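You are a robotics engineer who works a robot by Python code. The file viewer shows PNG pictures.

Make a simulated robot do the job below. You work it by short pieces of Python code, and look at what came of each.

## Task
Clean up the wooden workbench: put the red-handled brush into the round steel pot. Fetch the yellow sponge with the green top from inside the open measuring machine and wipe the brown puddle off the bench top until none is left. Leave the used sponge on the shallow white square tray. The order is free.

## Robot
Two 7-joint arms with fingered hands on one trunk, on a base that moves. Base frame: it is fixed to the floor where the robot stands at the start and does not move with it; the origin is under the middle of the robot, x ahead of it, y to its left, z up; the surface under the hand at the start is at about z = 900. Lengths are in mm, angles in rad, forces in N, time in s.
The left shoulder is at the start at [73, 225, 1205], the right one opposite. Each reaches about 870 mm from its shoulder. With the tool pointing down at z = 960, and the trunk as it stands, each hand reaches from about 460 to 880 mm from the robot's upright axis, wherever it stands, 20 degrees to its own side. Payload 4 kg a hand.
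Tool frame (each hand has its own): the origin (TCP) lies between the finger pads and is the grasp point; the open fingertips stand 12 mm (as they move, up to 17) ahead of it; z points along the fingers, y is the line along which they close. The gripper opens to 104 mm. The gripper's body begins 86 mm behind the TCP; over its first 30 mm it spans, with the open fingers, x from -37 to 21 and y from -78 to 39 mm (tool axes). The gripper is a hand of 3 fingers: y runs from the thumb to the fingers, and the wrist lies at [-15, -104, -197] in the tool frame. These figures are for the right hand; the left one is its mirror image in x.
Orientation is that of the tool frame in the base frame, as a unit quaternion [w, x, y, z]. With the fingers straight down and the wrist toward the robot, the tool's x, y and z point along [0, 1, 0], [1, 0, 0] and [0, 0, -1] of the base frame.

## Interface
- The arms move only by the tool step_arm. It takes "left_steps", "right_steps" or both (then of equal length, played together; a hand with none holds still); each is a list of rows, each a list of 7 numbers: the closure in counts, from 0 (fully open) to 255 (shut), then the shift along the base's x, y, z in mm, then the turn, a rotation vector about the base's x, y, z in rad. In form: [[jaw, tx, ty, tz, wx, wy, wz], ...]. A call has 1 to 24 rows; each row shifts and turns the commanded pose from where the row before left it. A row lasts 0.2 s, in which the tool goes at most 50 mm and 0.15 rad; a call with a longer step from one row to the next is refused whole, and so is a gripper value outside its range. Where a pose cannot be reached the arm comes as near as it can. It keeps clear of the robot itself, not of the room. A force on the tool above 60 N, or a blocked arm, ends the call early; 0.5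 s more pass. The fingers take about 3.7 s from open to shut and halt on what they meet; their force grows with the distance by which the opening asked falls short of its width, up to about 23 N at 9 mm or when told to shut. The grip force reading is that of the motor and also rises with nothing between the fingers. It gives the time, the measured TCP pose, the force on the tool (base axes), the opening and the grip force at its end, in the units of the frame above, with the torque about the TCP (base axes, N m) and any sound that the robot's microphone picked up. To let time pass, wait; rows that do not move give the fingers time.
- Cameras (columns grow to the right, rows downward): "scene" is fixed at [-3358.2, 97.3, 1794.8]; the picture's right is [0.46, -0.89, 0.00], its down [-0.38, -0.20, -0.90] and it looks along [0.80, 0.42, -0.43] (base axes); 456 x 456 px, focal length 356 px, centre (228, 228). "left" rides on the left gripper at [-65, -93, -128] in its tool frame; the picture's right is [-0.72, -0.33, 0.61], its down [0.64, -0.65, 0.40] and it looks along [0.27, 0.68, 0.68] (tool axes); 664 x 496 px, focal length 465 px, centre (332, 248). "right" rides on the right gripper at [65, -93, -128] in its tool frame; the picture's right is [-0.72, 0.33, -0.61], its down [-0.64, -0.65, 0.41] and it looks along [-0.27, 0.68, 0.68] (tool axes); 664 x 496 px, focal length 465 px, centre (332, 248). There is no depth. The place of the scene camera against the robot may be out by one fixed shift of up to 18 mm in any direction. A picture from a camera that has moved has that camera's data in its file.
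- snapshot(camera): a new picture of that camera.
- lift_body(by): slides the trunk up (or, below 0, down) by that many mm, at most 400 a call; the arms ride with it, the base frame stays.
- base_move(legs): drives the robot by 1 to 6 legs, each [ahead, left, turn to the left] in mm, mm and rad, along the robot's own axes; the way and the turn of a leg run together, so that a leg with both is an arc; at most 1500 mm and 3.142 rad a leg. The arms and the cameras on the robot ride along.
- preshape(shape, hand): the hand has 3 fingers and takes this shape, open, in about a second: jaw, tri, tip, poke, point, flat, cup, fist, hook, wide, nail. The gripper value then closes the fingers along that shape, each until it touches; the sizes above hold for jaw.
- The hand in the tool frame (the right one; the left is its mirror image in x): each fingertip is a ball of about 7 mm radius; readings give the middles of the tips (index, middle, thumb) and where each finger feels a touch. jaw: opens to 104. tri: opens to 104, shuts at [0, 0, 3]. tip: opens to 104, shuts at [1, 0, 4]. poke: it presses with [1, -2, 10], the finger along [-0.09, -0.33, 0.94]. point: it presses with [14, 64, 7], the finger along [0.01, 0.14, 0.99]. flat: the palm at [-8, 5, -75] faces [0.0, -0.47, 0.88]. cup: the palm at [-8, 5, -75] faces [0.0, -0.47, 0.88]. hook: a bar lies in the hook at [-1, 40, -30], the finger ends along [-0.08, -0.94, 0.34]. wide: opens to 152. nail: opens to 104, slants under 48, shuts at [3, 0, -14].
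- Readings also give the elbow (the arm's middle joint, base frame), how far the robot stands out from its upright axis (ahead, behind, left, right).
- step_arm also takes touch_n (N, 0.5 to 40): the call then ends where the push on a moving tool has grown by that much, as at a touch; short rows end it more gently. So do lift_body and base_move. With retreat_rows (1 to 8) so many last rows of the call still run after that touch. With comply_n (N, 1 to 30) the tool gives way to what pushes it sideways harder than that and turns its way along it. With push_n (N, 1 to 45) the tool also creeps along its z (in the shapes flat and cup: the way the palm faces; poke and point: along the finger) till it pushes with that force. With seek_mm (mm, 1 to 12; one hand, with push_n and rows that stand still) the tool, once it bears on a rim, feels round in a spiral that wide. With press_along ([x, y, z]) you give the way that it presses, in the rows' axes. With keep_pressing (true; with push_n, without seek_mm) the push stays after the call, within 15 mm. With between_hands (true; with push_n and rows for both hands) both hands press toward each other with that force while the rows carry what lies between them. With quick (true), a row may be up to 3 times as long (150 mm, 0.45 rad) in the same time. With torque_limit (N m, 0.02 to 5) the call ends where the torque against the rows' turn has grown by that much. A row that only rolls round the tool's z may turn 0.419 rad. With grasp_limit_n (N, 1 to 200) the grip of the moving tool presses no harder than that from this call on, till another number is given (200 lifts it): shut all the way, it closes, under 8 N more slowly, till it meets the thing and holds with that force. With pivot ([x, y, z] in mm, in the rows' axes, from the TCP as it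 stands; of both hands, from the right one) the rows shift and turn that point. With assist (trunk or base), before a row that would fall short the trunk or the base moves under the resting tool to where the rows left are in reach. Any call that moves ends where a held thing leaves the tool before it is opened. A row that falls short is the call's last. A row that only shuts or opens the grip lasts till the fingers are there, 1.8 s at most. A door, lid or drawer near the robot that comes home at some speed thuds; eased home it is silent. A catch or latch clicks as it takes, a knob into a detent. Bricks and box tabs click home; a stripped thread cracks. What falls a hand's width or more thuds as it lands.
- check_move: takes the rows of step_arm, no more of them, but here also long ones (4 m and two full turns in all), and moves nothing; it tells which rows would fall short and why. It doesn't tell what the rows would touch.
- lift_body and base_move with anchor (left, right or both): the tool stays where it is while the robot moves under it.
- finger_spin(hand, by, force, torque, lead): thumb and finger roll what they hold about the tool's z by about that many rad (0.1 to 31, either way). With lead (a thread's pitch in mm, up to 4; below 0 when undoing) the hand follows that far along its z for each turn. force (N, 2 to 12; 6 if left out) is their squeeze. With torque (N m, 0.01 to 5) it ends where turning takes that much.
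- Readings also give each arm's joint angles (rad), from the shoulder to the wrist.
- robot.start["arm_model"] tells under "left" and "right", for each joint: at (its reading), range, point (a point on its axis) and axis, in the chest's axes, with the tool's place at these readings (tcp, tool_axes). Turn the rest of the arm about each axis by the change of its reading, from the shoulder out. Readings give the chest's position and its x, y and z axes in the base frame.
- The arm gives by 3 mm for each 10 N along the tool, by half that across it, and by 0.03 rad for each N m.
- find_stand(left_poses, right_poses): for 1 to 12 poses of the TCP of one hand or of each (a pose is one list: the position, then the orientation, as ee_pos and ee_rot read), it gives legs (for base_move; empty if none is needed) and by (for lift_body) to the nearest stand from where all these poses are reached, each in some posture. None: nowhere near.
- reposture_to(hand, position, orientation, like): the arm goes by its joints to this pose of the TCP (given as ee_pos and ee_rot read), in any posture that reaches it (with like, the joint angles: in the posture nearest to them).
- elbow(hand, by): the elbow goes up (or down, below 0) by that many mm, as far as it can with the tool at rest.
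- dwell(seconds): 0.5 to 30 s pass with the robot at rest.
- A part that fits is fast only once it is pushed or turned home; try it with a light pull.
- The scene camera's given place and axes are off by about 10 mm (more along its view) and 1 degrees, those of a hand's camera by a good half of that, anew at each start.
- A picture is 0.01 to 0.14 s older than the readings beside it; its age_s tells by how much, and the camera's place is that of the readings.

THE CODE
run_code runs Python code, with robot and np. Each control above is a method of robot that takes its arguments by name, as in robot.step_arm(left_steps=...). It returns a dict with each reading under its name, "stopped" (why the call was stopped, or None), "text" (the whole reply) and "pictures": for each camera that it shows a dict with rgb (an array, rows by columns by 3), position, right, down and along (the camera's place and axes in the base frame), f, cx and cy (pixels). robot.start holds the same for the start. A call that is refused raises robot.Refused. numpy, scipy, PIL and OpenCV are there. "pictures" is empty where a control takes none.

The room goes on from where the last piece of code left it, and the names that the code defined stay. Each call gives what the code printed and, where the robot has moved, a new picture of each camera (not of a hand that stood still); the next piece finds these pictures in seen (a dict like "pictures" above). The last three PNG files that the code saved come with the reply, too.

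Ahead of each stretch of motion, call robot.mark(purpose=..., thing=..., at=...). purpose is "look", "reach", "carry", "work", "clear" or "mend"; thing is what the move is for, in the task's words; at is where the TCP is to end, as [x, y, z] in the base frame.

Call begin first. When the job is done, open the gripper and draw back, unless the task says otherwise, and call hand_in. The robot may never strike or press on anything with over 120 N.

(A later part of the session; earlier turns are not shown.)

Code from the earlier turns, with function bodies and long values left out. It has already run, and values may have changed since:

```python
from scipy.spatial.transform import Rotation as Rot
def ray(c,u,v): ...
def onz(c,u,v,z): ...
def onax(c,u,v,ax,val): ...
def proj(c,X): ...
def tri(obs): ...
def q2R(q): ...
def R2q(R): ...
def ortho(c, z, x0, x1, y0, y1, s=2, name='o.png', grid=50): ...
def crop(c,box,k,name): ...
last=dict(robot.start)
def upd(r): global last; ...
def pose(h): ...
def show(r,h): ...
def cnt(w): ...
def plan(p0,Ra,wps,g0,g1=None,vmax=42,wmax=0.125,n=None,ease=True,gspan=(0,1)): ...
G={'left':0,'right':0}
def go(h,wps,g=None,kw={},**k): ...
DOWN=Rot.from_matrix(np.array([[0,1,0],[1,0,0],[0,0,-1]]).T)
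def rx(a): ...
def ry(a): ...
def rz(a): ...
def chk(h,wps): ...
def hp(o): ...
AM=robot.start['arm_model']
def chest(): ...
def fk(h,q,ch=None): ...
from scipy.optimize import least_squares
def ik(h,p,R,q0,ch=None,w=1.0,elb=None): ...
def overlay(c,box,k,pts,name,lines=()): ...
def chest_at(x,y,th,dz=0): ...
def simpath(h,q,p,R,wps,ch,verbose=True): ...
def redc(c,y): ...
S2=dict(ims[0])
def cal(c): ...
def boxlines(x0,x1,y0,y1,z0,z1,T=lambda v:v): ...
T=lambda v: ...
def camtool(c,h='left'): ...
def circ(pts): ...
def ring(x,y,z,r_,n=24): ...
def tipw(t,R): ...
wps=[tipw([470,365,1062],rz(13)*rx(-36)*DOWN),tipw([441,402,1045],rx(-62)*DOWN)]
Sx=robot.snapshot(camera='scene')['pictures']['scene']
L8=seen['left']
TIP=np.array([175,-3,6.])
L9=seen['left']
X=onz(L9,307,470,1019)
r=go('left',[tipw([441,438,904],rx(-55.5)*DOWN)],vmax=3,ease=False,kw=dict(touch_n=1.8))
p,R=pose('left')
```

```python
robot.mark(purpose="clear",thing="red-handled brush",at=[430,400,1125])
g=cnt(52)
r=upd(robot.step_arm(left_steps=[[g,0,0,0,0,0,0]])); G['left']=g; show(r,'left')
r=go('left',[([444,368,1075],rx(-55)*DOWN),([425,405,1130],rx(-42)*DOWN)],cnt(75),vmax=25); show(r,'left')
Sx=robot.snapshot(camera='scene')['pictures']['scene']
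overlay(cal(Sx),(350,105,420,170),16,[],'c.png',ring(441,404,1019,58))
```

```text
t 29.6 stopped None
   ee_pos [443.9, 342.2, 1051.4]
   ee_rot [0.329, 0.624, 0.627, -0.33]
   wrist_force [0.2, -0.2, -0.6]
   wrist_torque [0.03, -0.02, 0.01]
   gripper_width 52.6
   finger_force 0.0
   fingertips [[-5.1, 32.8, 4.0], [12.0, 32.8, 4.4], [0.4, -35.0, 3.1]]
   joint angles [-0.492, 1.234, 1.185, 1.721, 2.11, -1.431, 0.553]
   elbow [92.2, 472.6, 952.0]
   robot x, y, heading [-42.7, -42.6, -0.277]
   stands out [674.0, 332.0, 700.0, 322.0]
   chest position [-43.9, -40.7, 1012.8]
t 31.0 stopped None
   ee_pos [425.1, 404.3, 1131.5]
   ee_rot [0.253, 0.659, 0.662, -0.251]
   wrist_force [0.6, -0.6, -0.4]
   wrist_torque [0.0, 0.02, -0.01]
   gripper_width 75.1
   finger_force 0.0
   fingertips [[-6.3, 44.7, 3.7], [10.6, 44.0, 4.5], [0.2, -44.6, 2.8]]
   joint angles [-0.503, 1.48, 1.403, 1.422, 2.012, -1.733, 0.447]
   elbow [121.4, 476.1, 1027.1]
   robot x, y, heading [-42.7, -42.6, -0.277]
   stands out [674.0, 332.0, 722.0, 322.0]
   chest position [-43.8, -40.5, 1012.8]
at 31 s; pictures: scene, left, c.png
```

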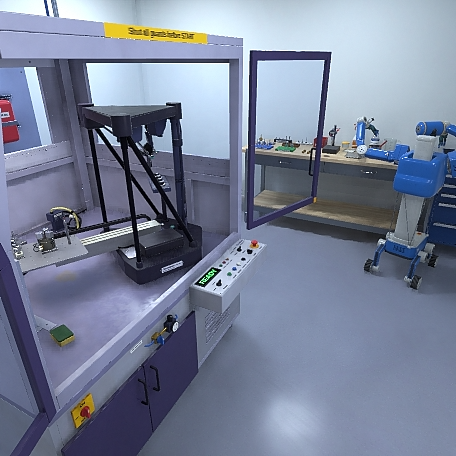

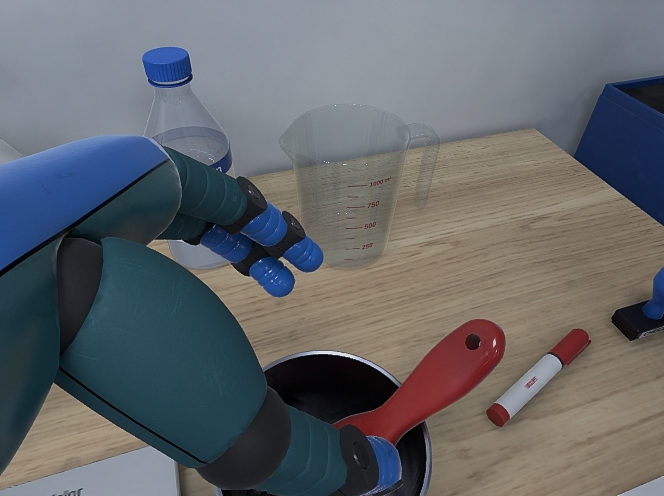

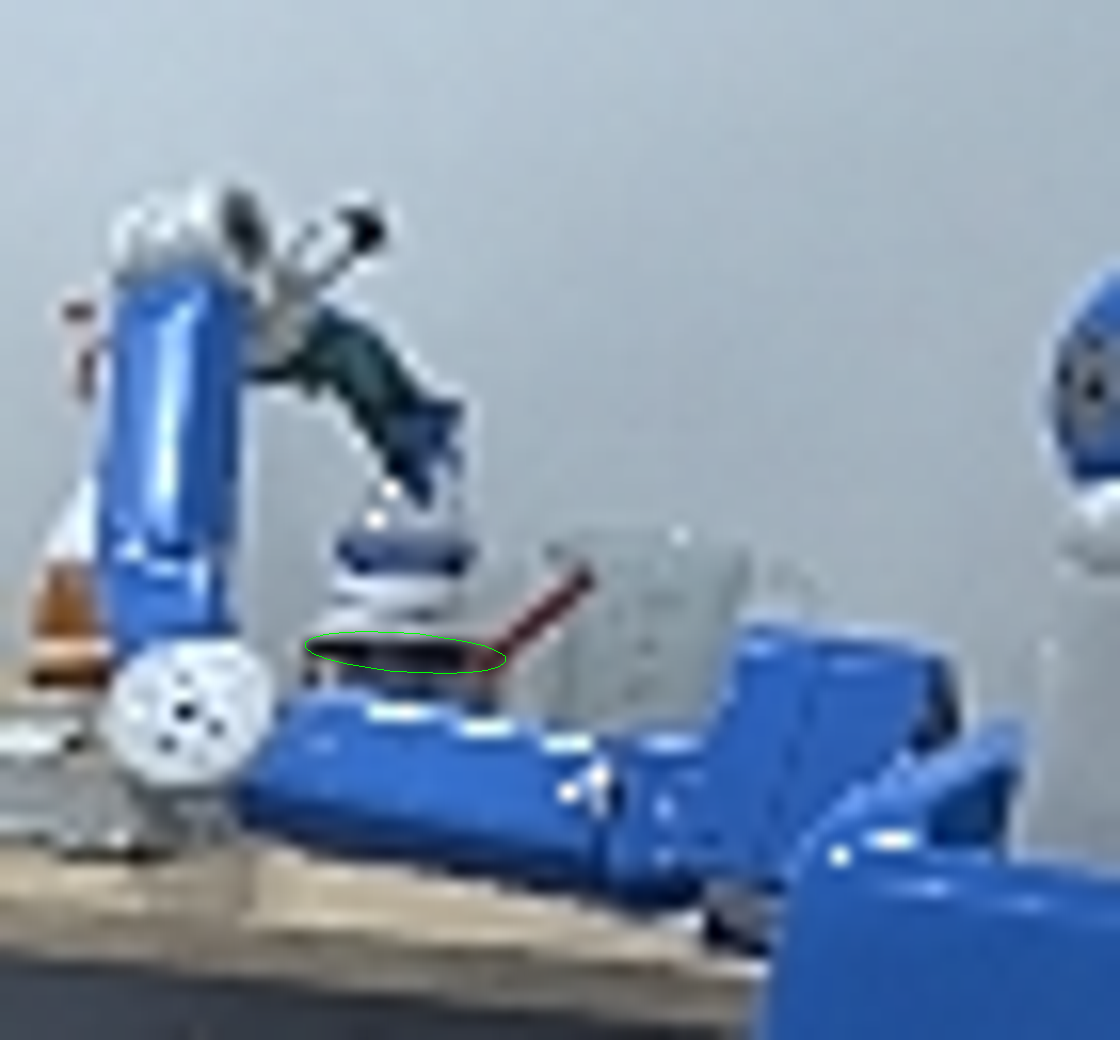

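```python
f5=lambda u,v:(u/5,200+v/5); f4=lambda u,v:(u/4,v/4)
xl=[(f5(285,975),f5(1185,168)),(f5(272,948),f5(1168,160)),(f4(0,45),f4(972,153)),(f4(8,235),f4(955,233)),(f5(992,858),f5(692,1278)),(f4(0,121),f4(972,185)),(f5(310,1248),f5(972,556))]
zl=[(f4(972,153),f5(1200,568)),(f4(1000,203),f4(990,915)),(f4(1327,208),f4(1265,807)),(f5(718,828),f5(765,1155)),(f5(973,556),f5(992,858)),(f5(0,362),f5(232,1060))]
kp=[((441,404,1019),(350+405/16,105+655/16)),((445.4,331.5,1205.7),(350+593/16,105+352/16)),((573,320,914),(310+664/9,90+586/9)),((625,675,910),(310+358/9,90+546/9)),((-252,206,0),(340+272/9,150+1108/9)),((-252,-208,0),(340+720/9,150+1212/9))]
def camfit(x):
    c=dict(S2); Rr=Rot.from_rotvec(x[:3])
    for k in('right','down','along'): c[k]=Rr.apply(S2[k])
    c['position']=np.array(S2['position'])+x[3:6]; return c
def res(x):
    c=camfit(x); e=[]
    dx=np.array([np.cos(x[6]),np.sin(x[6]),0])
    for L,d in ((xl,dx),(zl,np.array([0,0,1]))):
        for a,b in L: e.append(np.cross(ray(c,*a)[1],ray(c,*b)[1])@d*356)
    for X,uv in kp: e+=list(proj(c,X)-uv)
    e+=list(x[3:6]/12); return np.array(e)
s=least_squares(res,np.zeros(7)); print(np.round(s.x,4).tolist(),s.fun)
SF=camfit(s.x)
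def cal(c):
    d=dict(SF); d['rgb']=c['rgb']; return d
print('foot',onz(SF,*f5(1157,640),0))
for Y in (930,970):
    print('Y',Y)
    for n,uv in dict(botR=f5(1200,568),bot2=f5(992,845),sillL=f5(285,975),sillR=f5(1185,168),topR=f4(972,153),openTR=f4(955,233),openTL=f4(8,235),panelL=f5(950,432),panelR=f5(1205,198),panelLb=f5(945,520),switch=f5(415,1055),valve=f5(770,690),doorLhinge=f5(250,1115),cabL=f5(310,1248)).items(): print('  ',n,onax(SF,*uv,1,Y))
    zp=onax(SF,*f5(945,520),1,Y)[2]; print('   panel front',onz(SF,*f5(1110,565),zp))
    zs=onax(SF,*f5(285,975),1,Y)[2]; print('   sill back',onz(SF,*f5(272,948),zs))
    zd=onax(SF,*f4(992,917),1,Y-40)[2]; print('   doorR',onz(SF,*f4(992,917),zd),onz(SF,*f4(1265,807),zd),'doorL',onz(SF,*f5(250,1115),zd),onz(SF,*f5(150,1280),zd))
```

```text
[0.0071, 0.0009, -0.0074, 2.1219, -2.1161, 1.8615, -0.005] [-0.1  0.3 -0.2  0.3 -1.4 -0.  -1.   0.3 -0.6 -0.2  0.1 -0.2 -0.4  0.2
  0.3 -0.1  0.3  0.3 -0.3 -0.8  0.   0.3 -0.1  0.2 -0.3  0.2 -0.2  0.2]
foot [-1501.   1026.1     0. ]
Y 930
   botR [-1559.1   930.    209.1]
   bot2 [-2111.4   930.    213.9]
   sillL [-2903.7   930.    857.9]
   sillR [-1612.8   930.    849.3]
   topR [-1554.3   930.   1893.7]
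   openTR [-1601.7   930.   1804.9]
   openTL [-2809.9   930.   1802.8]
   panelL [-2143.5   930.    794.4]
   panelR [-1554.6   930.    782. ]
   panelLb [-2161.8   930.    700.8]
   switch [-2835.2   930.    705.9]
   valve [-2440.7   930.    709.6]
   doorLhinge [-2948.4   930.    782.9]
   cabL [-2938.7   930.    640.7]
   panel front [-2150.2   750.5   700.8]
   sill back [-2893.5   954.3   857.9]
   doorR [-1540.1   890.    855.8] [-892.1  634.   855.8] doorL [-2977.7   870.    855.8] [-3066.4   836.1   855.8]
Y 970
   botR [-1473.   970.   133.]
   bot2 [-2051.8   970.    138. ]
   sillL [-2882.    970.    812.9]
   sillR [-1529.3   970.    803.9]
   topR [-1468.    970.   1898.4]
   openTR [-1517.6   970.   1805.3]
   openTL [-2783.7   970.   1803.1]
   panelL [-2085.4   970.    746.4]
   panelR [-1468.3   970.    733.4]
   panelLb [-2104.5   970.    648.3]
   switch [-2810.3   970.    653.7]
   valve [-2396.8   970.    657.5]
   doorLhinge [-2928.9   970.    734.3]
   cabL [-2918.7   970.    585.3]
   panel front [-2092.4   781.9   648.3]
   sill back [-2871.3   995.5   812.9]
   doorR [-1448.8   930.    808.5] [-768.1  661.1  808.5] doorL [-2958.7   909.    808.5] [-3051.9   873.4   808.5]
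at 31 s; pictures: none, as the robot has not moved
```

```python
for z in (740,770,800): print(z,[onz(SF,*f5(u,v),z)[:2] for u,v in [(246,657),(312,621),(372,670),(299,710)]],'eq',onz(SF,*f5(700,422),z-35)[:2],'plate',onz(SF,*f5(440,265),z+120)[:2],onz(SF,*f5(112,362),z+120)[:2])
print('floor seen',onz(SF,455,455,0),onz(SF,228,455,0),onz(SF,455,330,0))
I0=(np.array([4.2,2.3,1013.]),np.eye(3))
ql=np.array(last['left_joint angles']); qr=np.array(last['right_joint angles'])
pl,Rl,_=fk('left',ql,I0); pr,Rr_,_=fk('right',qr,I0); print(pl,pr)
for tp,tR in (([400,250,1080],rx(-30)*ry(-40)*DOWN),([400,230,1100],rx(-45)*ry(-50)*DOWN),([400,280,1100],ry(-70)*DOWN),([380,260,1120],rx(-20)*ry(-90)*DOWN)):
    q,p,R,w=simpath('left',ql,pl,Rl,[(tp,tR)],I0,False); print('L',tp,np.round(q,2).tolist(),round(w,1),fk('left',q,I0)[2][[3,5]])
for tp in ([470,-130,1080],[500,-100,1070]):
    q,p,R,w=simpath('right',qr,pr,Rr_,[(tp,DOWN)],I0,False); print('R',tp,np.round(q,2).tolist(),round(w,1),fk('right',q,I0)[2][[3,5]])
    for st in ((-2500,540,115),(-2550,550,110)):
        ch=chest_at(st[0],st[1],np.radians(st[2]),-190); p,R,_=fk('right',q,ch); print(st,p)
        simpath('right',q,p,R,[([-2660,1210,900],rz(167)*DOWN),([-2660,1215,765],rz(167)*DOWN)],ch)
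```

```text
740 [array([-2636.9,  1338.3]), array([-2578.6,  1325.6]), array([-2599.5,  1227.3]), array([-2661.1,  1243.4])] eq [-2139.7  1256.6] plate [-2202.1  1538.9] [-2488.4  1678.6]
770 [array([-2657.3,  1303. ]), array([-2600.7,  1290.7]), array([-2621. ,  1195.2]), array([-2680.9,  1210.8])] eq [-2173.1  1224.7] plate [-2239.   1492.6] [-2516.2  1627.9]
800 [array([-2677.8,  1267.7]), array([-2622.8,  1255.8]), array([-2642.5,  1163. ]), array([-2700.6,  1178.2])] eq [-2206.5  1192.8] plate [-2276.   1446.4] [-2544.   1577.1]
floor seen [-1837.6  -393.2     0. ] [-2349.5   621.9     0. ] [-789.1 -446.2    0. ]
[ 329.3  556.7 1135.7] [ 597.1   45.7 1054.3]
L [400, 250, 1080] [-0.96, 1.57, 1.57, 2.5, 1.3, -0.83, 1.44] 44.9 [[  -0.9  533.8 1079.2]
 [ 225.7  330.5 1182.4]]
L [400, 230, 1100] [-0.94, 1.65, 1.57, 2.5, 1.09, -0.86, 1.89] 74.4 [[  20.6  534.  1093.2]
 [ 232.2  311.1 1187.1]]
L [400, 280, 1100] [-1.14, 1.44, 1.36, 2.5, -0.1, -0.44, 1.88] 93.8 [[ -41.   525.8 1068.5]
 [ 241.7  377.5 1105.5]]
L [380, 260, 1120] [-1.14, 2.25, 0.77, 2.5, -0.83, -1.98, 2.55] 119.8 [[ 187.7  485.8 1148.8]
 [ 297.5  255.8  953. ]]
R [470, -130, 1080] [1.69, 1.21, -0.83, 2.09, -1.6, 1.77, -1.89] 0.0 [[ 302.1 -433.2 1149.5]
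 [ 365.5 -145.2 1277.2]]
(-2500, 540, 115) [-2580.8  1020.9  1080. ]
   [-2589.   1039.9  1073.8] [1.65, 1.2, -0.84, 2.05, -1.63, 1.72, -1.99] 0.0 [-2235.7  1000.3  1141.2]
   [-2632.4  1141.   1017.4] [1.47, 1.1, -0.88, 1.74, -1.7, 1.4, -2.57] 0.0 [-2254.3  1020.3  1091.1]
   [-2658.   1203.1   932.5] [1.45, 1.06, -1.12, 1.57, -1.57, 1.07, -2.99] 32.3 [-2267.8  1026.5  1074.2]
   [-2660.   1214.1   822.7] [1.56, 1.06, -1.6, 1.63, -1.57, 0.65, -2.99] 57.8 [-2274.5  1025.8  1088.2]
   [-2660.  1215.   765.] [1.57, 1.0, -1.78, 1.59, -1.57, 0.47, -2.99] 53.3 [-2291.   1029.8  1082.9]
(-2550, 550, 110) [-2588.6  1036.1  1080. ]
   [-2595.8  1053.2  1075.2] [1.66, 1.2, -0.84, 2.05, -1.63, 1.72, -1.99] 0.0 [-2247.4   985.6  1142.1]
   [-2634.3  1144.   1023.9] [1.48, 1.1, -0.87, 1.78, -1.68, 1.42, -2.55] 0.0 [-2264.1  1006.7  1094. ]
   [-2657.6  1201.6   939.4] [1.44, 1.05, -1.07, 1.62, -1.57, 1.11, -2.99] 31.6 [-2276.   1014.7  1071.2]
   [-2660.  1214.   827.] [1.61, 1.06, -1.65, 1.7, -1.57, 0.62, -2.99] 64.8 [-2284.6  1012.5  1099.8]
   [-2660.  1215.   765.] [1.64, 0.99, -1.86, 1.65, -1.57, 0.41, -2.99] 58.9 [-2305.6  1018.5  1097.6]
R [500, -100, 1070] [1.7, 1.09, -0.9, 2.0, -1.68, 1.76, -1.89] 0.0 [[ 328.3 -405.6 1147. ]
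 [ 395.5 -115.2 1267.2]]
(-2500, 540, 115) [-2620.7  1035.4  1070. ]
   [-2625.2  1054.7  1064.2] [1.67, 1.1, -0.9, 1.96, -1.71, 1.69, -1.99] 0.0 [-2267.8  1011.2  1138.4]
   [-2648.4  1155.1  1004.9] [1.47, 1.05, -0.91, 1.67, -1.71, 1.36, -2.64] 0.0 [-2268.5  1025.1  1084.6]
   [-2659.9  1208.5   911.4] [1.48, 1.07, -1.23, 1.61, -1.57, 0.97, -2.99] 52.3 [-2265.5  1025.1  1080.1]
   [-2660.   1214.8   788.5] [1.57, 1.03, -1.71, 1.61, -1.57, 0.54, -2.99] 55.2 [-2283.6  1028.   1086.1]
   [-2660.  1215.   765.] [1.57, 1.0, -1.78, 1.59, -1.57, 0.47, -2.99] 53.3 [-2291.   1029.8  1082.9]
(-2550, 550, 110) [-2627.  1054.  1070.]
   [-2630.4  1069.3  1066.2] [1.68, 1.1, -0.9, 1.97, -1.7, 1.7, -1.98] 0.0 [-2278.7   999.   1140.1]
   [-2648.1  1150.5  1019.4] [1.5, 1.06, -0.89, 1.74, -1.7, 1.41, -2.55] 0.0 [-2276.7  1011.3  1093.5]
   [-2658.9  1202.2   938.1] [1.44, 1.05, -1.08, 1.62, -1.57, 1.1, -2.99] 31.6 [-2277.   1015.   1071.5]
   [-2660.   1214.    827.5] [1.61, 1.06, -1.64, 1.7, -1.57, 0.62, -2.99] 64.8 [-2284.5  1012.5  1099.7]
   [-2660.  1215.   765.] [1.64, 0.99, -1.86, 1.65, -1.57, 0.41, -2.99] 58.9 [-2305.6  1018.5  1097.6]
at 31 s; pictures: none, as the robot has not moved
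```

```python
def margin(h,q):
    rg=np.array(AM[h]['range']); return float(np.min(np.minimum(q-rg[:,0],rg[:,1]-q)))
def sim2(h,q,wps,ch,v=False):
    p,R,_=fk(h,q,ch); rows=plan(p,R,wps,0); worst=0; mm=9; mj=0
    for i,r_ in enumerate(rows):
        p=p+r_[1:4]; R=Rot.from_rotvec(r_[4:])*R
        q2,err,pts=ik(h,p,R,q,ch=ch,w=3); mj=max(mj,np.abs(q2-q).max()); q=q2; worst=max(worst,err); mm=min(mm,margin(h,q))
        if v: print('   ',p,np.round(q,2).tolist(),round(err,1),pts[3])
    return q,round(worst,1),round(mm,2),round(mj,2),pts
for dz in (-190,-100,0):
    Iz=(np.array([4.2,2.3,1203.+dz]),np.eye(3))
    qa,*_=sim2('right',qr,[([490,-130,1070+(dz+190)*0.3],DOWN)],Iz)
    for st in ((-2500,540,115),(-2450,550,130),(-2500,560,145),(-2450,600,165),(-2600,560,130)):
        ch=chest_at(st[0],st[1],np.radians(st[2]),dz)
        q,w,mm,mj,pts=sim2('right',qa,[([-2650,1235,900],rz(167)*DOWN),([-2650,1240,765],rz(167)*DOWN)],ch)
        print(dz,st,np.round(q,2).tolist(),w,mm,mj,pts[3])
```

```text
-190 (-2500, 540, 115) [1.59, 1.0, -1.82, 1.56, -1.57, 0.44, -2.99] 75.0 0.01 0.24 [-2291.3  1029.2  1086.5]
-190 (-2450, 550, 130) [1.49, 1.29, -1.76, 1.66, -1.57, 0.48, -2.99] 53.0 0.01 0.2 [-2278.3  1072.3  1085.1]
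-190 (-2500, 560, 145) [2.03, 1.77, -2.56, 1.91, -1.62, 0.29, -2.99] 63.7 0.01 1.21 [-2319.5  1068.1  1133.9]
-190 (-2450, 600, 165) [0.96, 2.25, -1.68, 2.1, -1.57, 0.2, -2.99] 55.9 0.01 0.76 [-2332.6  1089.6  1159.2]
-190 (-2600, 560, 130) [2.0, 1.54, -2.56, 1.92, -1.63, 0.16, -2.99] 85.2 0.01 1.17 [-2357.6  1037.   1155.7]
-100 (-2500, 540, 115) [1.54, 0.87, -2.0, 1.44, -1.57, 0.22, -2.99] 67.3 0.01 0.25 [-2323.6  1036.2  1146.6]
-100 (-2450, 550, 130) [1.45, 1.16, -1.96, 1.54, -1.57, 0.25, -2.99] 45.3 0.01 0.24 [-2313.4  1080.6  1150.3]
-100 (-2500, 560, 145) [1.71, 1.54, -2.56, 1.65, -2.85, -0.21, -1.69] 51.2 0.01 1.3 [-2386.9  1096.3  1206.1]
-100 (-2450, 600, 165) [0.08, 2.05, -1.09, 1.87, -2.27, -0.16, -2.23] 44.9 0.01 0.82 [-2396.5  1125.7  1227.1]
-100 (-2600, 560, 130) [1.72, 1.34, -2.53, 1.59, -2.84, -0.32, -1.75] 69.0 0.01 1.32 [-2411.   1071.1  1206.7]
0 (-2500, 540, 115) [1.41, 0.71, -2.12, 1.24, -1.57, 0.05, -2.99] 60.8 0.01 0.45 [-2358.6  1035.7  1190.2]
0 (-2450, 550, 130) [1.32, 0.98, -2.05, 1.34, -1.57, 0.06, -2.99] 37.6 0.01 0.33 [-2351.8  1082.2  1195.2]
0 (-2500, 560, 145) [1.2, 1.41, -2.16, 1.47, -2.51, -0.2, -2.09] 34.3 0.01 1.12 [-2405.1  1111.7  1225.9]
0 (-2450, 600, 165) [0.04, 1.75, -1.07, 1.69, -1.95, -0.12, -2.7] 24.7 0.01 0.77 [-2395.1  1149.1  1234.5]
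0 (-2600, 560, 130) [1.3, 1.24, -2.22, 1.4, -2.74, -0.29, -1.95] 47.3 0.01 1.25 [-2420.6  1085.7  1220.5]
at 31 s; pictures: none, as the robot has not moved
```

```python
rng=np.random.default_rng(0)
def allik(h,p,R,ch,n=40):
    rg=np.array(AM[h]['range']); out=[]
    for _ in range(n):
        q,err,pts=ik(h,np.array(p,float),R,rng.uniform(rg[:,0],rg[:,1]),ch=ch,w=0.05)
        if err<1 and not any(np.abs(q-o[0]).max()<0.35 for o in out): out.append((q,pts))
    out.sort(key=lambda o:o[1][3][2]); return out
import time;t0=time.time()
for h,st,yaw in (('right',(-2520,550,125),167),('left',(-2480,590,75),-13),('left',(-2450,590,90),77),('left',(-2400,590,90),167)):
    ch=chest_at(st[0],st[1],np.radians(st[2]),-100)
    print(h,st,yaw)
    for q,pts in allik(h,[-2650,1240,765],rz(yaw)*DOWN,ch,16): print('   ',np.round(q,2).tolist(),round(margin(h,q),2),pts[3])
print(time.time()-t0)
```

```text
right (-2520, 550, 125) 167
    [0.61, 0.13, 0.52, 1.39, -2.72, 1.65, 2.16] 0.15 [-2473.7   934.2   861.9]
    [0.52, 0.63, -0.11, 1.38, 1.03, -1.31, -0.6] 0.7 [-2345.4   987.5   898. ]
    [0.54, 0.74, -0.25, 1.38, -2.0, 1.21, 2.6] 0.4 [-2325.8  1000.    918.3]
    [0.71, 1.02, -0.74, 1.39, 1.48, -0.9, -0.45] 1.11 [-2293.   1034.3   995.7]
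    [1.74, 0.09, 2.56, 1.39, -1.14, -1.19, -2.09] 0.01 [-2622.7   975.7  1140.8]
    [1.74, 0.95, -2.56, 1.39, 0.56, 0.35, 1.39] 0.01 [-2409.9  1062.7  1200.4]
left (-2480, 590, 75) -13
    [0.66, 0.38, 0.41, 1.13, -2.37, 2.0, 1.51] 0.01 [-2719.7   965.1   895.1]
    [0.6, 0.64, -0.01, 1.12, 1.26, -1.77, -1.48] 0.24 [-2789.4   962.3   919.7]
    [0.62, 0.75, -0.19, 1.12, -1.7, 1.66, 1.69] 0.35 [-2812.9   964.1   938.9]
    [1.27, 0.02, 1.76, 1.15, 2.31, 1.97, 0.7] 0.04 [-2564.7  1018.4  1008.1]
    [0.89, 1.1, -1.04, 1.14, -1.02, 1.24, 1.6] 0.76 [-2856.6   986.3  1042.4]
    [1.15, 1.16, -1.53, 1.15, -0.67, 1.1, 1.46] 0.91 [-2847.2  1002.   1093.6]
    [1.6, 1.0, -2.44, 1.13, 0.11, 0.99, 1.04] 0.13 [-2782.4  1032.7  1166.9]
left (-2450, 590, 90) 77
    [0.76, 0.88, -0.84, 1.6, -2.34, 1.0, -2.54] 0.46 [-2879.6   883.9   978. ]
    [1.04, 1.02, -1.28, 1.61, 0.91, -0.8, 0.83] 0.9 [-2889.3   908.1  1053.5]
    [1.39, 1.03, -1.78, 1.61, 0.95, -0.57, 1.1] 0.79 [-2868.9   934.1  1128.3]
    [1.86, -0.29, 2.56, 1.59, 2.31, 0.87, 1.52] 0.01 [-2493.6   951.9  1133.9]
    [1.69, 0.91, -2.24, 1.6, -2.29, 0.35, -1.65] 0.33 [-2820.8   957.6  1189.9]
    [1.8, 0.82, -2.43, 1.6, 0.66, -0.25, 1.82] 0.14 [-2789.8   966.9  1212.1]
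    [1.86, 0.74, -2.56, 1.59, -2.76, 0.2, -0.93] 0.01 [-2764.2   972.6  1224.8]
left (-2400, 590, 90) 167
    [0.7, -0.04, 0.11, 1.26, -0.69, -1.79, 1.26] 0.21 [-2588.3   894.2   876.8]
    [0.72, 0.21, -0.22, 1.27, 2.85, 1.91, -1.65] 0.01 [-2655.    906.5   888.5]
    [0.79, -0.29, 0.52, 1.27, 2.07, 1.59, -2.05] 0.11 [-2516.9   889.5   894.6]
    [0.74, 0.29, -0.34, 1.27, -0.14, -1.93, 1.58] 0.08 [-2675.7   912.2   898.7]
    [0.87, -0.39, 0.74, 1.28, -1.24, -1.47, 1.04] 0.01 [-2487.2   890.8   913.1]
    [1.78, -0.39, 2.41, 1.28, -2.36, -0.75, 1.23] 0.01 [-2428.2   940.2  1102.3]
    [1.46, 0.72, -1.81, 1.29, -1.9, 1.45, -0.83] 0.56 [-2730.4   983.6  1116.3]
    [1.55, 0.69, -1.96, 1.28, 1.35, -1.37, 2.34] 0.61 [-2716.6   988.1  1136.5]
    [1.79, 0.52, -2.44, 1.27, 1.74, -1.07, 2.34] 0.13 [-2650.9   995.7  1188. ]
    [1.84, 0.45, -2.56, 1.27, -1.28, 0.99, -0.82] 0.01 [-2629.5   995.6  1196.2]
16.56405282020569
at 31 s; pictures: none, as the robot has not moved
```

```python
# travel pose of the left arm (robot's own axes, trunk at 1013), natural shoulder branch
best=None
for tp,yaw in (([470,260,1060],-10),([450,300,1100],-15),([480,280,1000],-15)):
    for e in (880,950):
        q,err,pts=ik('left',np.array(tp,float),rz(yaw)*DOWN,np.array([1.0,1.1,-0.5,1.9,1.3,-1.5,0.8]),ch=I0,elb=e,w=0.3)
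        dev=[fk('left',ql+(q-ql)*t,I0)[0] for t in (0.25,0.5,0.75)]
        print(tp,np.round(q,2).tolist(),round(err,1),pts[3],dev)
qs=np.array([0.6,0.8,-0.3,1.2,1.5,-1.6,-1.4])
for dz in (-60,0):
  for st in ((-2400,580,75),(-2400,560,55),(-2450,560,40),(-2480,570,65),(-2350,560,45)):
    ch=chest_at(st[0],st[1],np.radians(st[2]),dz)
    for e in (980,1080):
        q,err,pts=ik('left',np.array([-2650,1240,765.]),rz(-13)*DOWN,qs,ch=ch,elb=e,w=0.3); print(dz,st,np.round(q,2).tolist(),round(err,1),pts[3],pts[4])
```

```text
[470, 260, 1060] [0.96, 1.13, 0.02, 2.11, 1.38, -2.0, 0.69] 6.9 [283.  476.9 998.9] [array([ 370.3,  515.7, 1074.1]), array([ 418.4,  445.7, 1039.9]), array([ 456.2,  356.1, 1036.1])]
[470, 260, 1060] [0.98, 1.14, 0.0, 2.1, 1.39, -2.0, 0.7] 3.1 [ 283.1  477.4 1004.3] [array([ 371. ,  514.7, 1075. ]), array([ 419.2,  444. , 1041.8]), array([ 456.5,  354.4, 1038.7])]
[450, 300, 1100] [0.96, 1.24, 0.13, 2.01, 1.53, -2.0, 0.53] 7.7 [ 257.5  495.6 1021.8] [array([ 365.7,  514. , 1092.4]), array([ 405.7,  452. , 1071.6]), array([ 436.8,  377.8, 1074.1])]
[450, 300, 1100] [0.97, 1.25, 0.11, 2.0, 1.54, -2.0, 0.54] 4.1 [ 257.2  495.8 1026.6] [array([ 366.4,  513.3, 1093.1]), array([ 406.5,  450.7, 1073.2]), array([ 437.2,  376.5, 1076.3])]
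[480, 280, 1000] [0.75, 0.99, 0.16, 2.14, 1.25, -2.0, 0.48] 2.9 [273.2 468.1 929.4] [array([ 362.4,  530.1, 1055.8]), array([ 409.5,  469.7, 1002.1]), array([454.6, 382.5, 983.8])]
[480, 280, 1000] [0.74, 1.09, 0.11, 2.14, 1.32, -1.91, 0.52] 0.0 [258.6 485.  950. ] [array([ 368.3,  524.4, 1062.8]), array([ 415.6,  462.3, 1013.5]), array([457.4, 377. , 993.7])]
-60 (-2400, 580, 75) [0.63, 0.73, -0.03, 0.84, 1.28, -1.73, -1.75] 0.0 [-2727.8   957.9   980. ] [-2746.7  1060.6   958.1]
-60 (-2400, 580, 75) [0.92, 1.09, -1.23, 0.85, 2.32, -1.3, -1.85] 0.0 [-2770.5   979.9  1079.9] [-2783.4  1079.4  1043.6]
-60 (-2400, 560, 55) [0.16, 0.97, 0.32, 0.96, 1.45, -1.72, -1.76] 0.0 [-2722.6   958.3   980. ] [-2745.7  1060.6   960.4]
-60 (-2400, 560, 55) [0.23, 1.38, -0.57, 0.96, 2.29, -1.32, -1.88] 0.0 [-2757.5   979.3  1080. ] [-2774.7  1078.   1043.3]
-60 (-2450, 560, 40) [-0.27, 0.97, 0.62, 1.12, 1.57, -1.66, -1.69] 0.0 [-2750.4   957.3   980. ] [-2765.9  1061.3   962. ]
-60 (-2450, 560, 40) [-0.47, 1.34, 0.12, 1.11, 2.23, -1.28, -1.82] 0.0 [-2781.2   981.   1080. ] [-2790.7  1080.2  1041.9]
-60 (-2480, 570, 65) [0.43, 0.9, -0.13, 1.08, 1.55, -1.55, -1.54] 0.0 [-2807.3   962.7   980. ] [-2803.8  1067.8   961.6]
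-60 (-2480, 570, 65) [0.7, 1.24, -1.01, 1.1, 2.25, -1.17, -1.67] 0.0 [-2835.4   992.1  1080. ] [-2826.5  1091.3  1041.8]
-60 (-2350, 560, 45) [-0.02, 0.96, 0.82, 0.8, 1.2, -1.89, -1.98] 0.0 [-2643.    975.1   980. ] [-2688.   1069.1   957.7]
-60 (-2350, 560, 45) [-0.22, 1.39, -0.17, 0.78, 2.34, -1.45, -2.06] 0.0 [-2687.6   985.4  1080. ] [-2727.2  1078.1  1045.2]
0 (-2400, 580, 75) [0.71, 0.46, 0.59, 0.65, 0.56, -1.79, -2.03] 3.4 [-2662.3   969.2  1018.3] [-2688.9  1065.3   980.3]
0 (-2400, 580, 75) [0.79, 0.87, -0.86, 0.6, 1.99, -1.39, -1.93] 0.0 [-2732.7   979.5  1080. ] [-2757.6  1074.4  1038. ]
0 (-2400, 560, 55) [0.42, 0.65, 0.99, 0.79, 0.55, -1.91, -2.09] 1.1 [-2628.5   980.5   996.7] [-2666.5  1075.1   965.4]
0 (-2400, 560, 55) [0.24, 1.16, -0.37, 0.76, 2.02, -1.4, -1.94] 0.0 [-2728.8   979.8  1080. ] [-2755.1  1074.5  1038.5]
0 (-2450, 560, 40) [0.01, 0.72, 0.97, 0.98, 0.98, -1.85, -1.91] 0.0 [-2672.3   966.4   980.1] [-2704.1  1065.2   955.4]
0 (-2450, 560, 40) [-0.3, 1.15, 0.13, 0.96, 2.0, -1.35, -1.87] 0.0 [-2757.6   979.3  1080. ] [-2774.5  1075.8  1037.9]
0 (-2480, 570, 65) [0.53, 0.45, 0.6, 0.92, 0.69, -1.82, -1.85] 0.0 [-2699.3   961.    980.5] [-2716.6  1063.    954.3]
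0 (-2480, 570, 65) [0.58, 1.05, -0.76, 0.92, 2.02, -1.24, -1.73] 0.0 [-2810.6   985.7  1080. ] [-2810.1  1083.7  1037.8]
0 (-2350, 560, 45) [0.23, 0.84, 1.29, 0.62, 0.48, -1.91, -2.26] 3.9 [-2587.   1000.7  1020.7] [-2636.9  1086.7   982. ]
0 (-2350, 560, 45) [-0.02, 1.17, -0.02, 0.52, 1.97, -1.54, -2.15] 0.0 [-2649.7   995.9  1080. ] [-2700.5  1080.3  1039. ]
at 31 s; pictures: none, as the robot has not moved
```

```python
ch=chest_at(-42.7,-42.6,-0.277,-60)
for tp in ([400,330,1170],[380,370,1150],[430,280,1170]):
    qa,w,mm,mj,pts=sim2('left',ql,[(tp,DOWN)],ch); print('tuck',tp,np.round(qa,2).tolist(),w,mm,mj,pts[3],pts[5])
    for st in ((-2400,570,58),(-2430,560,45)):
        c2=chest_at(st[0],st[1],np.radians(st[2]),-60); print('   at',st,fk('left',qa,c2)[0],fk('left',qa,c2)[2][3])
        q,w,mm,mj,pts=sim2('left',qa,[([-2650,1235,900],rz(-13)*DOWN),([-2650,1240,765],rz(-13)*DOWN)],c2); print('      ',np.round(q,2).tolist(),w,mm,mj,pts[3])
def L2W(v,b=None):
    b=b or last['robot x, y, heading']; return Rot.from_euler('z',b[2]).apply(np.array(v,float))+[b[0],b[1],0]
qb,w,mm,mj,pts=sim2('right',qr,[(L2W([470,-150,1180]),rz(-15.9)*DOWN)],ch); print(np.round(qb,2).tolist(),w,mm,pts[3])
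```

```text
tuck [400, 330, 1170] [-0.64, 1.42, 1.42, 2.13, 1.61, -1.75, 0.52] 0.0 0.26 0.13 [ 100.   476.8 1148.9] [ 295.6  345.1 1367.2]
   at (-2400, 570, 58) [-2635.   1098.8  1170. ] [-2859.4   851.4  1148.9]
       [0.17, 1.13, -0.06, 1.0, 1.79, -1.53, -1.73] 0.0 0.3 0.19 [-2758.5   961.4  1015.6]
   at (-2430, 560, 45) [-2540.   1128.1  1170. ] [-2814.3   937.5  1148.9]
       [-0.18, 1.04, 0.44, 1.07, 1.65, -1.61, -1.71] 0.0 0.26 0.23 [-2750.8   958.4   994.3]
tuck [380, 370, 1150] [-0.66, 1.28, 1.45, 2.13, 1.58, -1.77, 0.39] 0.0 0.24 0.13 [  72.2  476.1 1115.6] [ 275.6  385.1 1347.2]
   at (-2400, 570, 58) [-2678.9  1090.7  1150. ] [-2866.4   824.5  1115.6]
       [0.17, 1.11, -0.02, 1.0, 1.75, -1.56, -1.73] 0.0 0.27 0.18 [-2756.    960.5  1010.3]
   at (-2430, 560, 45) [-2584.7  1130.1  1150. ] [-2827.2   912.9  1115.6]
       [-0.17, 1.03, 0.45, 1.07, 1.63, -1.63, -1.71] 0.0 0.24 0.2 [-2749.1   958.1   991.6]
tuck [430, 280, 1170] [-0.64, 1.56, 1.33, 2.14, 1.6, -1.65, 0.68] 0.0 0.29 0.14 [ 128.1  471.3 1184.9] [ 325.6  295.1 1367.2]
   at (-2400, 570, 58) [-2578.6  1113.7  1170. ] [-2846.2   876.8  1184.9]
       [0.17, 1.16, -0.11, 1.0, 1.83, -1.51, -1.74] 0.0 0.39 0.21 [-2760.9   962.5  1021.5]
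   at (-2430, 560, 45) [-2481.7  1130.   1170. ] [-2795.8   959.4  1184.9]
       [-0.19, 1.06, 0.41, 1.07, 1.68, -1.59, -1.71] 0.0 0.28 0.26 [-2753.5   958.9   998.9]
[1.61, 1.29, -0.83, 2.17, -1.62, 1.7, -1.9] 0.0 0.28 [ 106.5 -558.5 1265.5]
at 31 s; pictures: none, as the robot has not moved
```

```python
def go2(wl,wr,gl=None,gr=None,kw={},**k):
    pl,Rl=pose('left');pr,Rr=pose('right')
    n=max(len(plan(pl,Rl,wl,0,**k)),len(plan(pr,Rr,wr,0,**k)))
    a=plan(pl,Rl,wl,G['left'],gl,n=n,**k);b=plan(pr,Rr,wr,G['right'],gr,n=n,**k)
    assert len(a)==len(b)<=24
    print(robot.check_move(left_steps=a,right_steps=b)['text'][:120])
    r=upd(robot.step_arm(left_steps=a,right_steps=b,**kw)); G['left']=a[-1][0];G['right']=b[-1][0]; return r
robot.mark(purpose="clear",thing="wooden workbench",at=[430,280,1190])
r=upd(robot.lift_body(by=130)); print(r['stopped'])
r=go2([([430,280,1190],DOWN)],[(L2W([490,-130,1180]),pose('right')[1])],gl=cnt(95)); show(r,'left'); show(r,'right')
```

```text
None
every row is in reach
left fingertips at the last pose, as now bent (base frame): [[473.0, 274.0, 1186.0], [473.0, 291.0
t 35.9 stopped None
   ee_pos [428.1, 280.1, 1189.4]
   ee_rot [0.004, 0.709, 0.705, -0.002]
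   wrist_force [0.0, -1.1, -0.2]
   wrist_torque [-0.02, 0.01, -0.05]
   gripper_width 96.0
   finger_force 0.0
   fingertips [[-6.1, 53.9, 4.1], [10.7, 55.0, 3.7], [-0.2, -54.0, 2.6]]
   joint angles [-0.648, 1.611, 1.389, 2.082, 1.641, -1.677, 0.668]
   elbow [128.4, 467.5, 1195.8]
   robot x, y, heading [-42.7, -42.6, -0.277]
   stands out [567.0, 332.0, 612.0, 504.0]
   chest position [-43.4, -41.1, 1142.9]
t 35.9 stopped None
   ee_pos [390.9, -301.3, 1183.5]
   ee_rot [-0.001, 0.799, 0.601, -0.002]
   wrist_force [0.7, -0.8, 0.4]
   wrist_torque [0.01, -0.01, 0.0]
   gripper_width 104.0
   finger_force 0.1
   fingertips [[5.9, 58.1, 2.9], [-11.8, 59.1, 4.4], [-0.2, -59.2, 2.3]]
   joint angles [1.642, 1.206, -0.873, 2.091, -1.665, 1.712, -1.908]
   elbow [123.7, -545.6, 1263.2]
   robot x, y, heading [-42.7, -42.6, -0.277]
   stands out [567.0, 332.0, 612.0, 504.0]
   chest position [-43.4, -41.1, 1142.9]
at 36 s; pictures: scene, right, left
```

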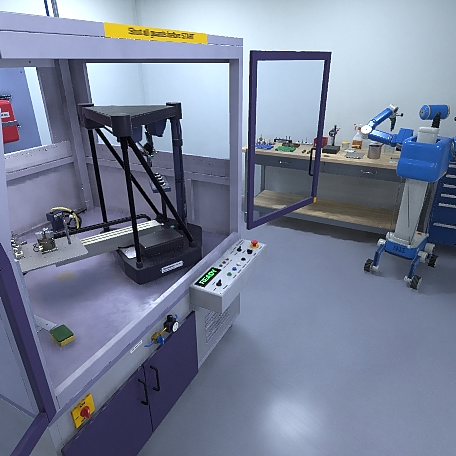

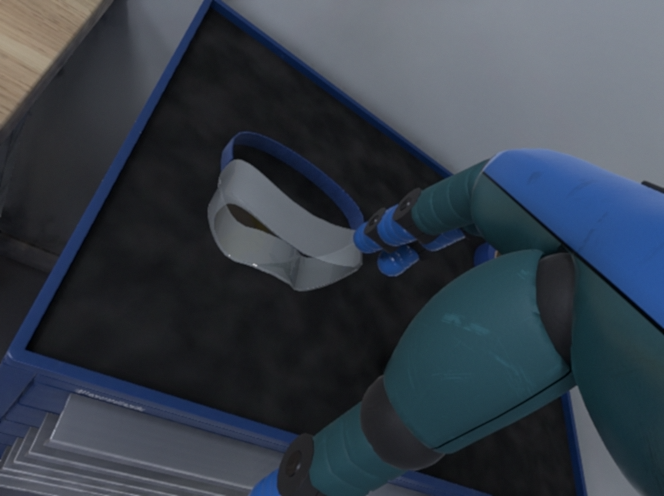

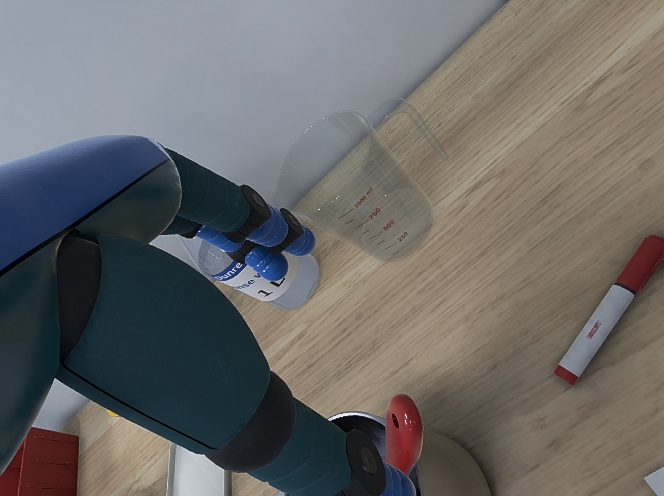

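```python
def mklegs(b,wps):
    legs=[];b=np.array(b,float)
    for w in wps:
        w=np.array(w,float); th=w[2]-b[2]; d=Rot.from_euler('z',-(b[2]+th/2)).apply([w[0]-b[0],w[1]-b[1],0])[:2]
        if abs(th)>1e-4: d=d*(th/2)/np.sin(th/2)
        legs.append([float(d[0]),float(d[1]),float(th)]); b=w
    return legs
def trace(b,legs,n=25):
    b=np.array(b,float);out=[b.copy()]
    for a,l,t in legs:
        for i in range(n):
            b[:2]+=Rot.from_euler('z',b[2]+t/n/2).apply([a/n,l/n,0])[:2]; b[2]+=t/n; out.append(b.copy())
    return out
def bodypts():
    ch=(np.array([4,2,last['chest position'][2]]),np.eye(3)); P_=[]
    for h in('left','right'):
        p,R,pts=fk(h,np.array(last[h+'_joint angles']),ch)
        for a,b_ in ((pts[1],pts[3]),(pts[3],pts[5]),(pts[5],p)): P_+=[a+(b_-a)*t for t in np.linspace(0,1,5)]
    P_+=[np.array([x,y,1000]) for x in(-130,70) for y in(-90,90)]
    return np.array(P_)
def segd(P_,a,b):
    a=np.array(a,float);b=np.array(b,float);t=np.clip((P_-a)@(b-a)/((b-a)@(b-a)),0,1);return np.linalg.norm(P_-a-t[:,None]*(b-a),axis=1).min()
def clear(b,legs):
    B=bodypts(); W=np.vstack([L2W(B,list(s))[:,:2] for s in trace(b,legs)])
    print('doorR',round(segd(W,(-1440,935),(-750,665))-75),'doorL',round(segd(W,(-2955,915),(-3640,650))-75),'jambL',round(segd(W,(-2878,975),(-2940,975))-75),'ymin',round(W[:,1].min()-75),'end',trace(b,legs)[-1])
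b=last['robot x, y, heading']
legs=mklegs(b,[(-350,-50,-0.2),(-1300,-60,0.2),(-2400,270,0.98)]); print(legs); clear(b,legs)
```

```text
[[-296.9265250311884, -79.80844282795921, 0.07700000000000001], [-956.3630140577454, -10.066979095344688, 0.4], [-749.2860811995329, 909.0780530958891, 0.78]]
doorR 60 doorL 264 jambL 278 ymin -620 end [-2400.1   270.      1. ]
at 36 s; pictures: none, as the robot has not moved
```

```python
legs=mklegs(b,[(-400,-90,-0.15),(-1300,-110,0.15),(-2400,270,0.98)]); clear(b,legs)
robot.mark(purpose="reach",thing="yellow sponge with the green top",at=[-2650,1240,770])
r=upd(robot.base_move(legs=legs)); show(r,'left')
```

```text
doorR 117 doorL 264 jambL 278 ymin -642 end [-2400.1   270.      1. ]
t 48.9 stopped None
   ee_pos [-2509.8, 871.8, 1191.0]
   ee_rot [0.004, 0.176, 0.984, -0.001]
   wrist_force [0.1, -0.5, 1.0]
   wrist_torque [0.02, -0.02, 0.03]
   gripper_width 96.0
   finger_force 0.1
   fingertips [[-6.1, 53.9, 4.1], [10.7, 55.0, 3.7], [-0.2, -54.0, 2.6]]
   joint angles [-0.648, 1.611, 1.389, 2.08, 1.641, -1.681, 0.667]
   elbow [-2789.9, 655.1, 1199.0]
   robot x, y, heading [-2368.0, 318.4, 0.947]
   stands out [567.0, 332.0, 612.0, 504.0]
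   chest position [-2369.7, 318.4, 1142.4]
at 49 s; pictures: scene, right, left
```

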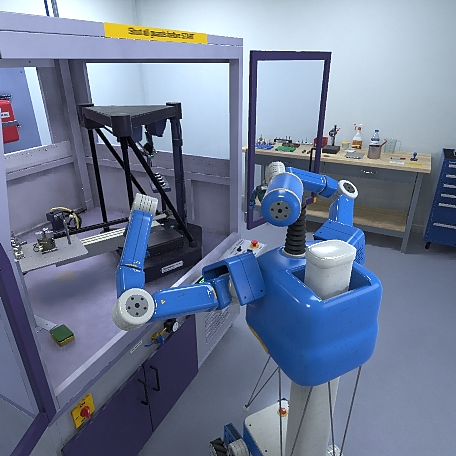

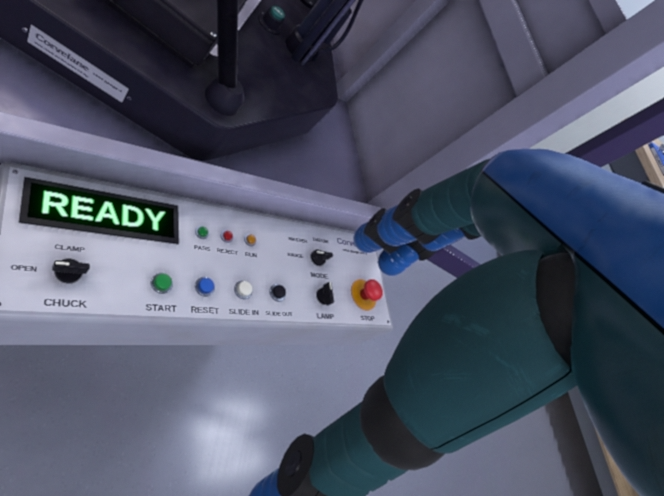

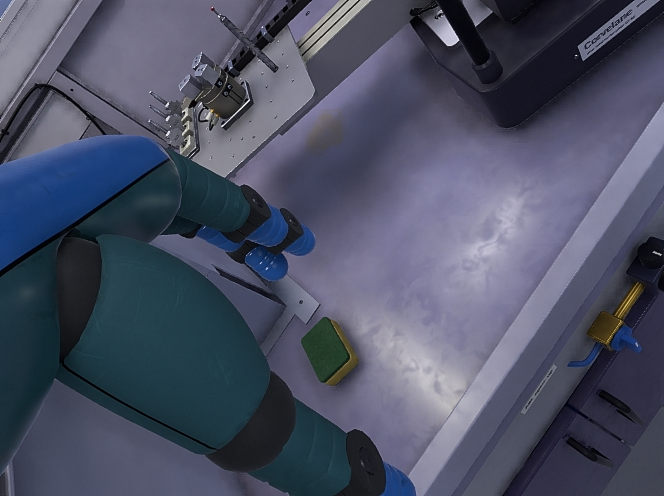

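```python
LM=seen['left'];RM=seen['right'];SM=cal(seen['scene'])
for n,a,b_ in (('sp FL',(301,342),f5(246,657)),('sp FR',(326,315),f5(312,621)),('sp NR',(352,357),f5(372,670)),('sp NL',(323,386),f5(299,710)),('bracket hole',(302,302),f5(235,622)),('eq corner',(505,128),f5(700,422)),('plate corner',(316,93),f5(440,265)),('label',(538,389),f5(682,733)),('stain',(325,132),f5(335,380))):
    print(n,tri([(LM,*a),(SF,*b_)]))
print('panel',tri([(RM,162,283),(SF,*f5(1147,370))]),tri([(RM,392,326),(SF,*f5(1335,222))]))
print('eq label',tri([(RM,22,40),(LM,584,62)]))
crop(LM,(200,220,420,440),6,'c.png')
pts=fk('left',np.array(last['left_joint angles']))[2]; pts2=fk('right',np.array(last['right_joint angles']))[2]
overlay(SM,(0,130,400,456),3,list(pts)+list(pts2),'c2.png',[((-2878,975,800),(-2878,975,1800)),((-2878,975,800),(-1515,975,800))])
```

```text
sp FL (array([-2652.5,  1305.5,   759.9]), [6.2, 6.2])
sp FR (array([-2591.3,  1299.1,   754.3]), [6.6, 6.6])
sp NR (array([-2611.9,  1202.6,   755.7]), [5.6, 5.6])
sp NL (array([-2675. ,  1214.2,   759.3]), [5.7, 5.7])
bracket hole (array([-2607.1,  1386.6,   732.4]), [5.6, 5.6])
eq corner (array([-2190.9,  1207.1,   750.9]), [0.5, 0.5])
plate corner (array([-2303.7,  1410.3,   939.1]), [3.7, 3.7])
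label (array([-2491.2,   984.2,   679.9]), [3.8, 3.8])
stain (array([-2291.6,  1628. ,   735.9]), [3.9, 3.9])
panel (array([-1869.9,   845.6,   731. ]), [6.3, 6.3]) (array([-1427.2,   800.5,   718.6]), [2.9, 2.9])
eq label (array([-2057.9,  1162.1,   744.9]), [1.3, 1.3])
at 49 s; pictures: c.png, c2.png
```

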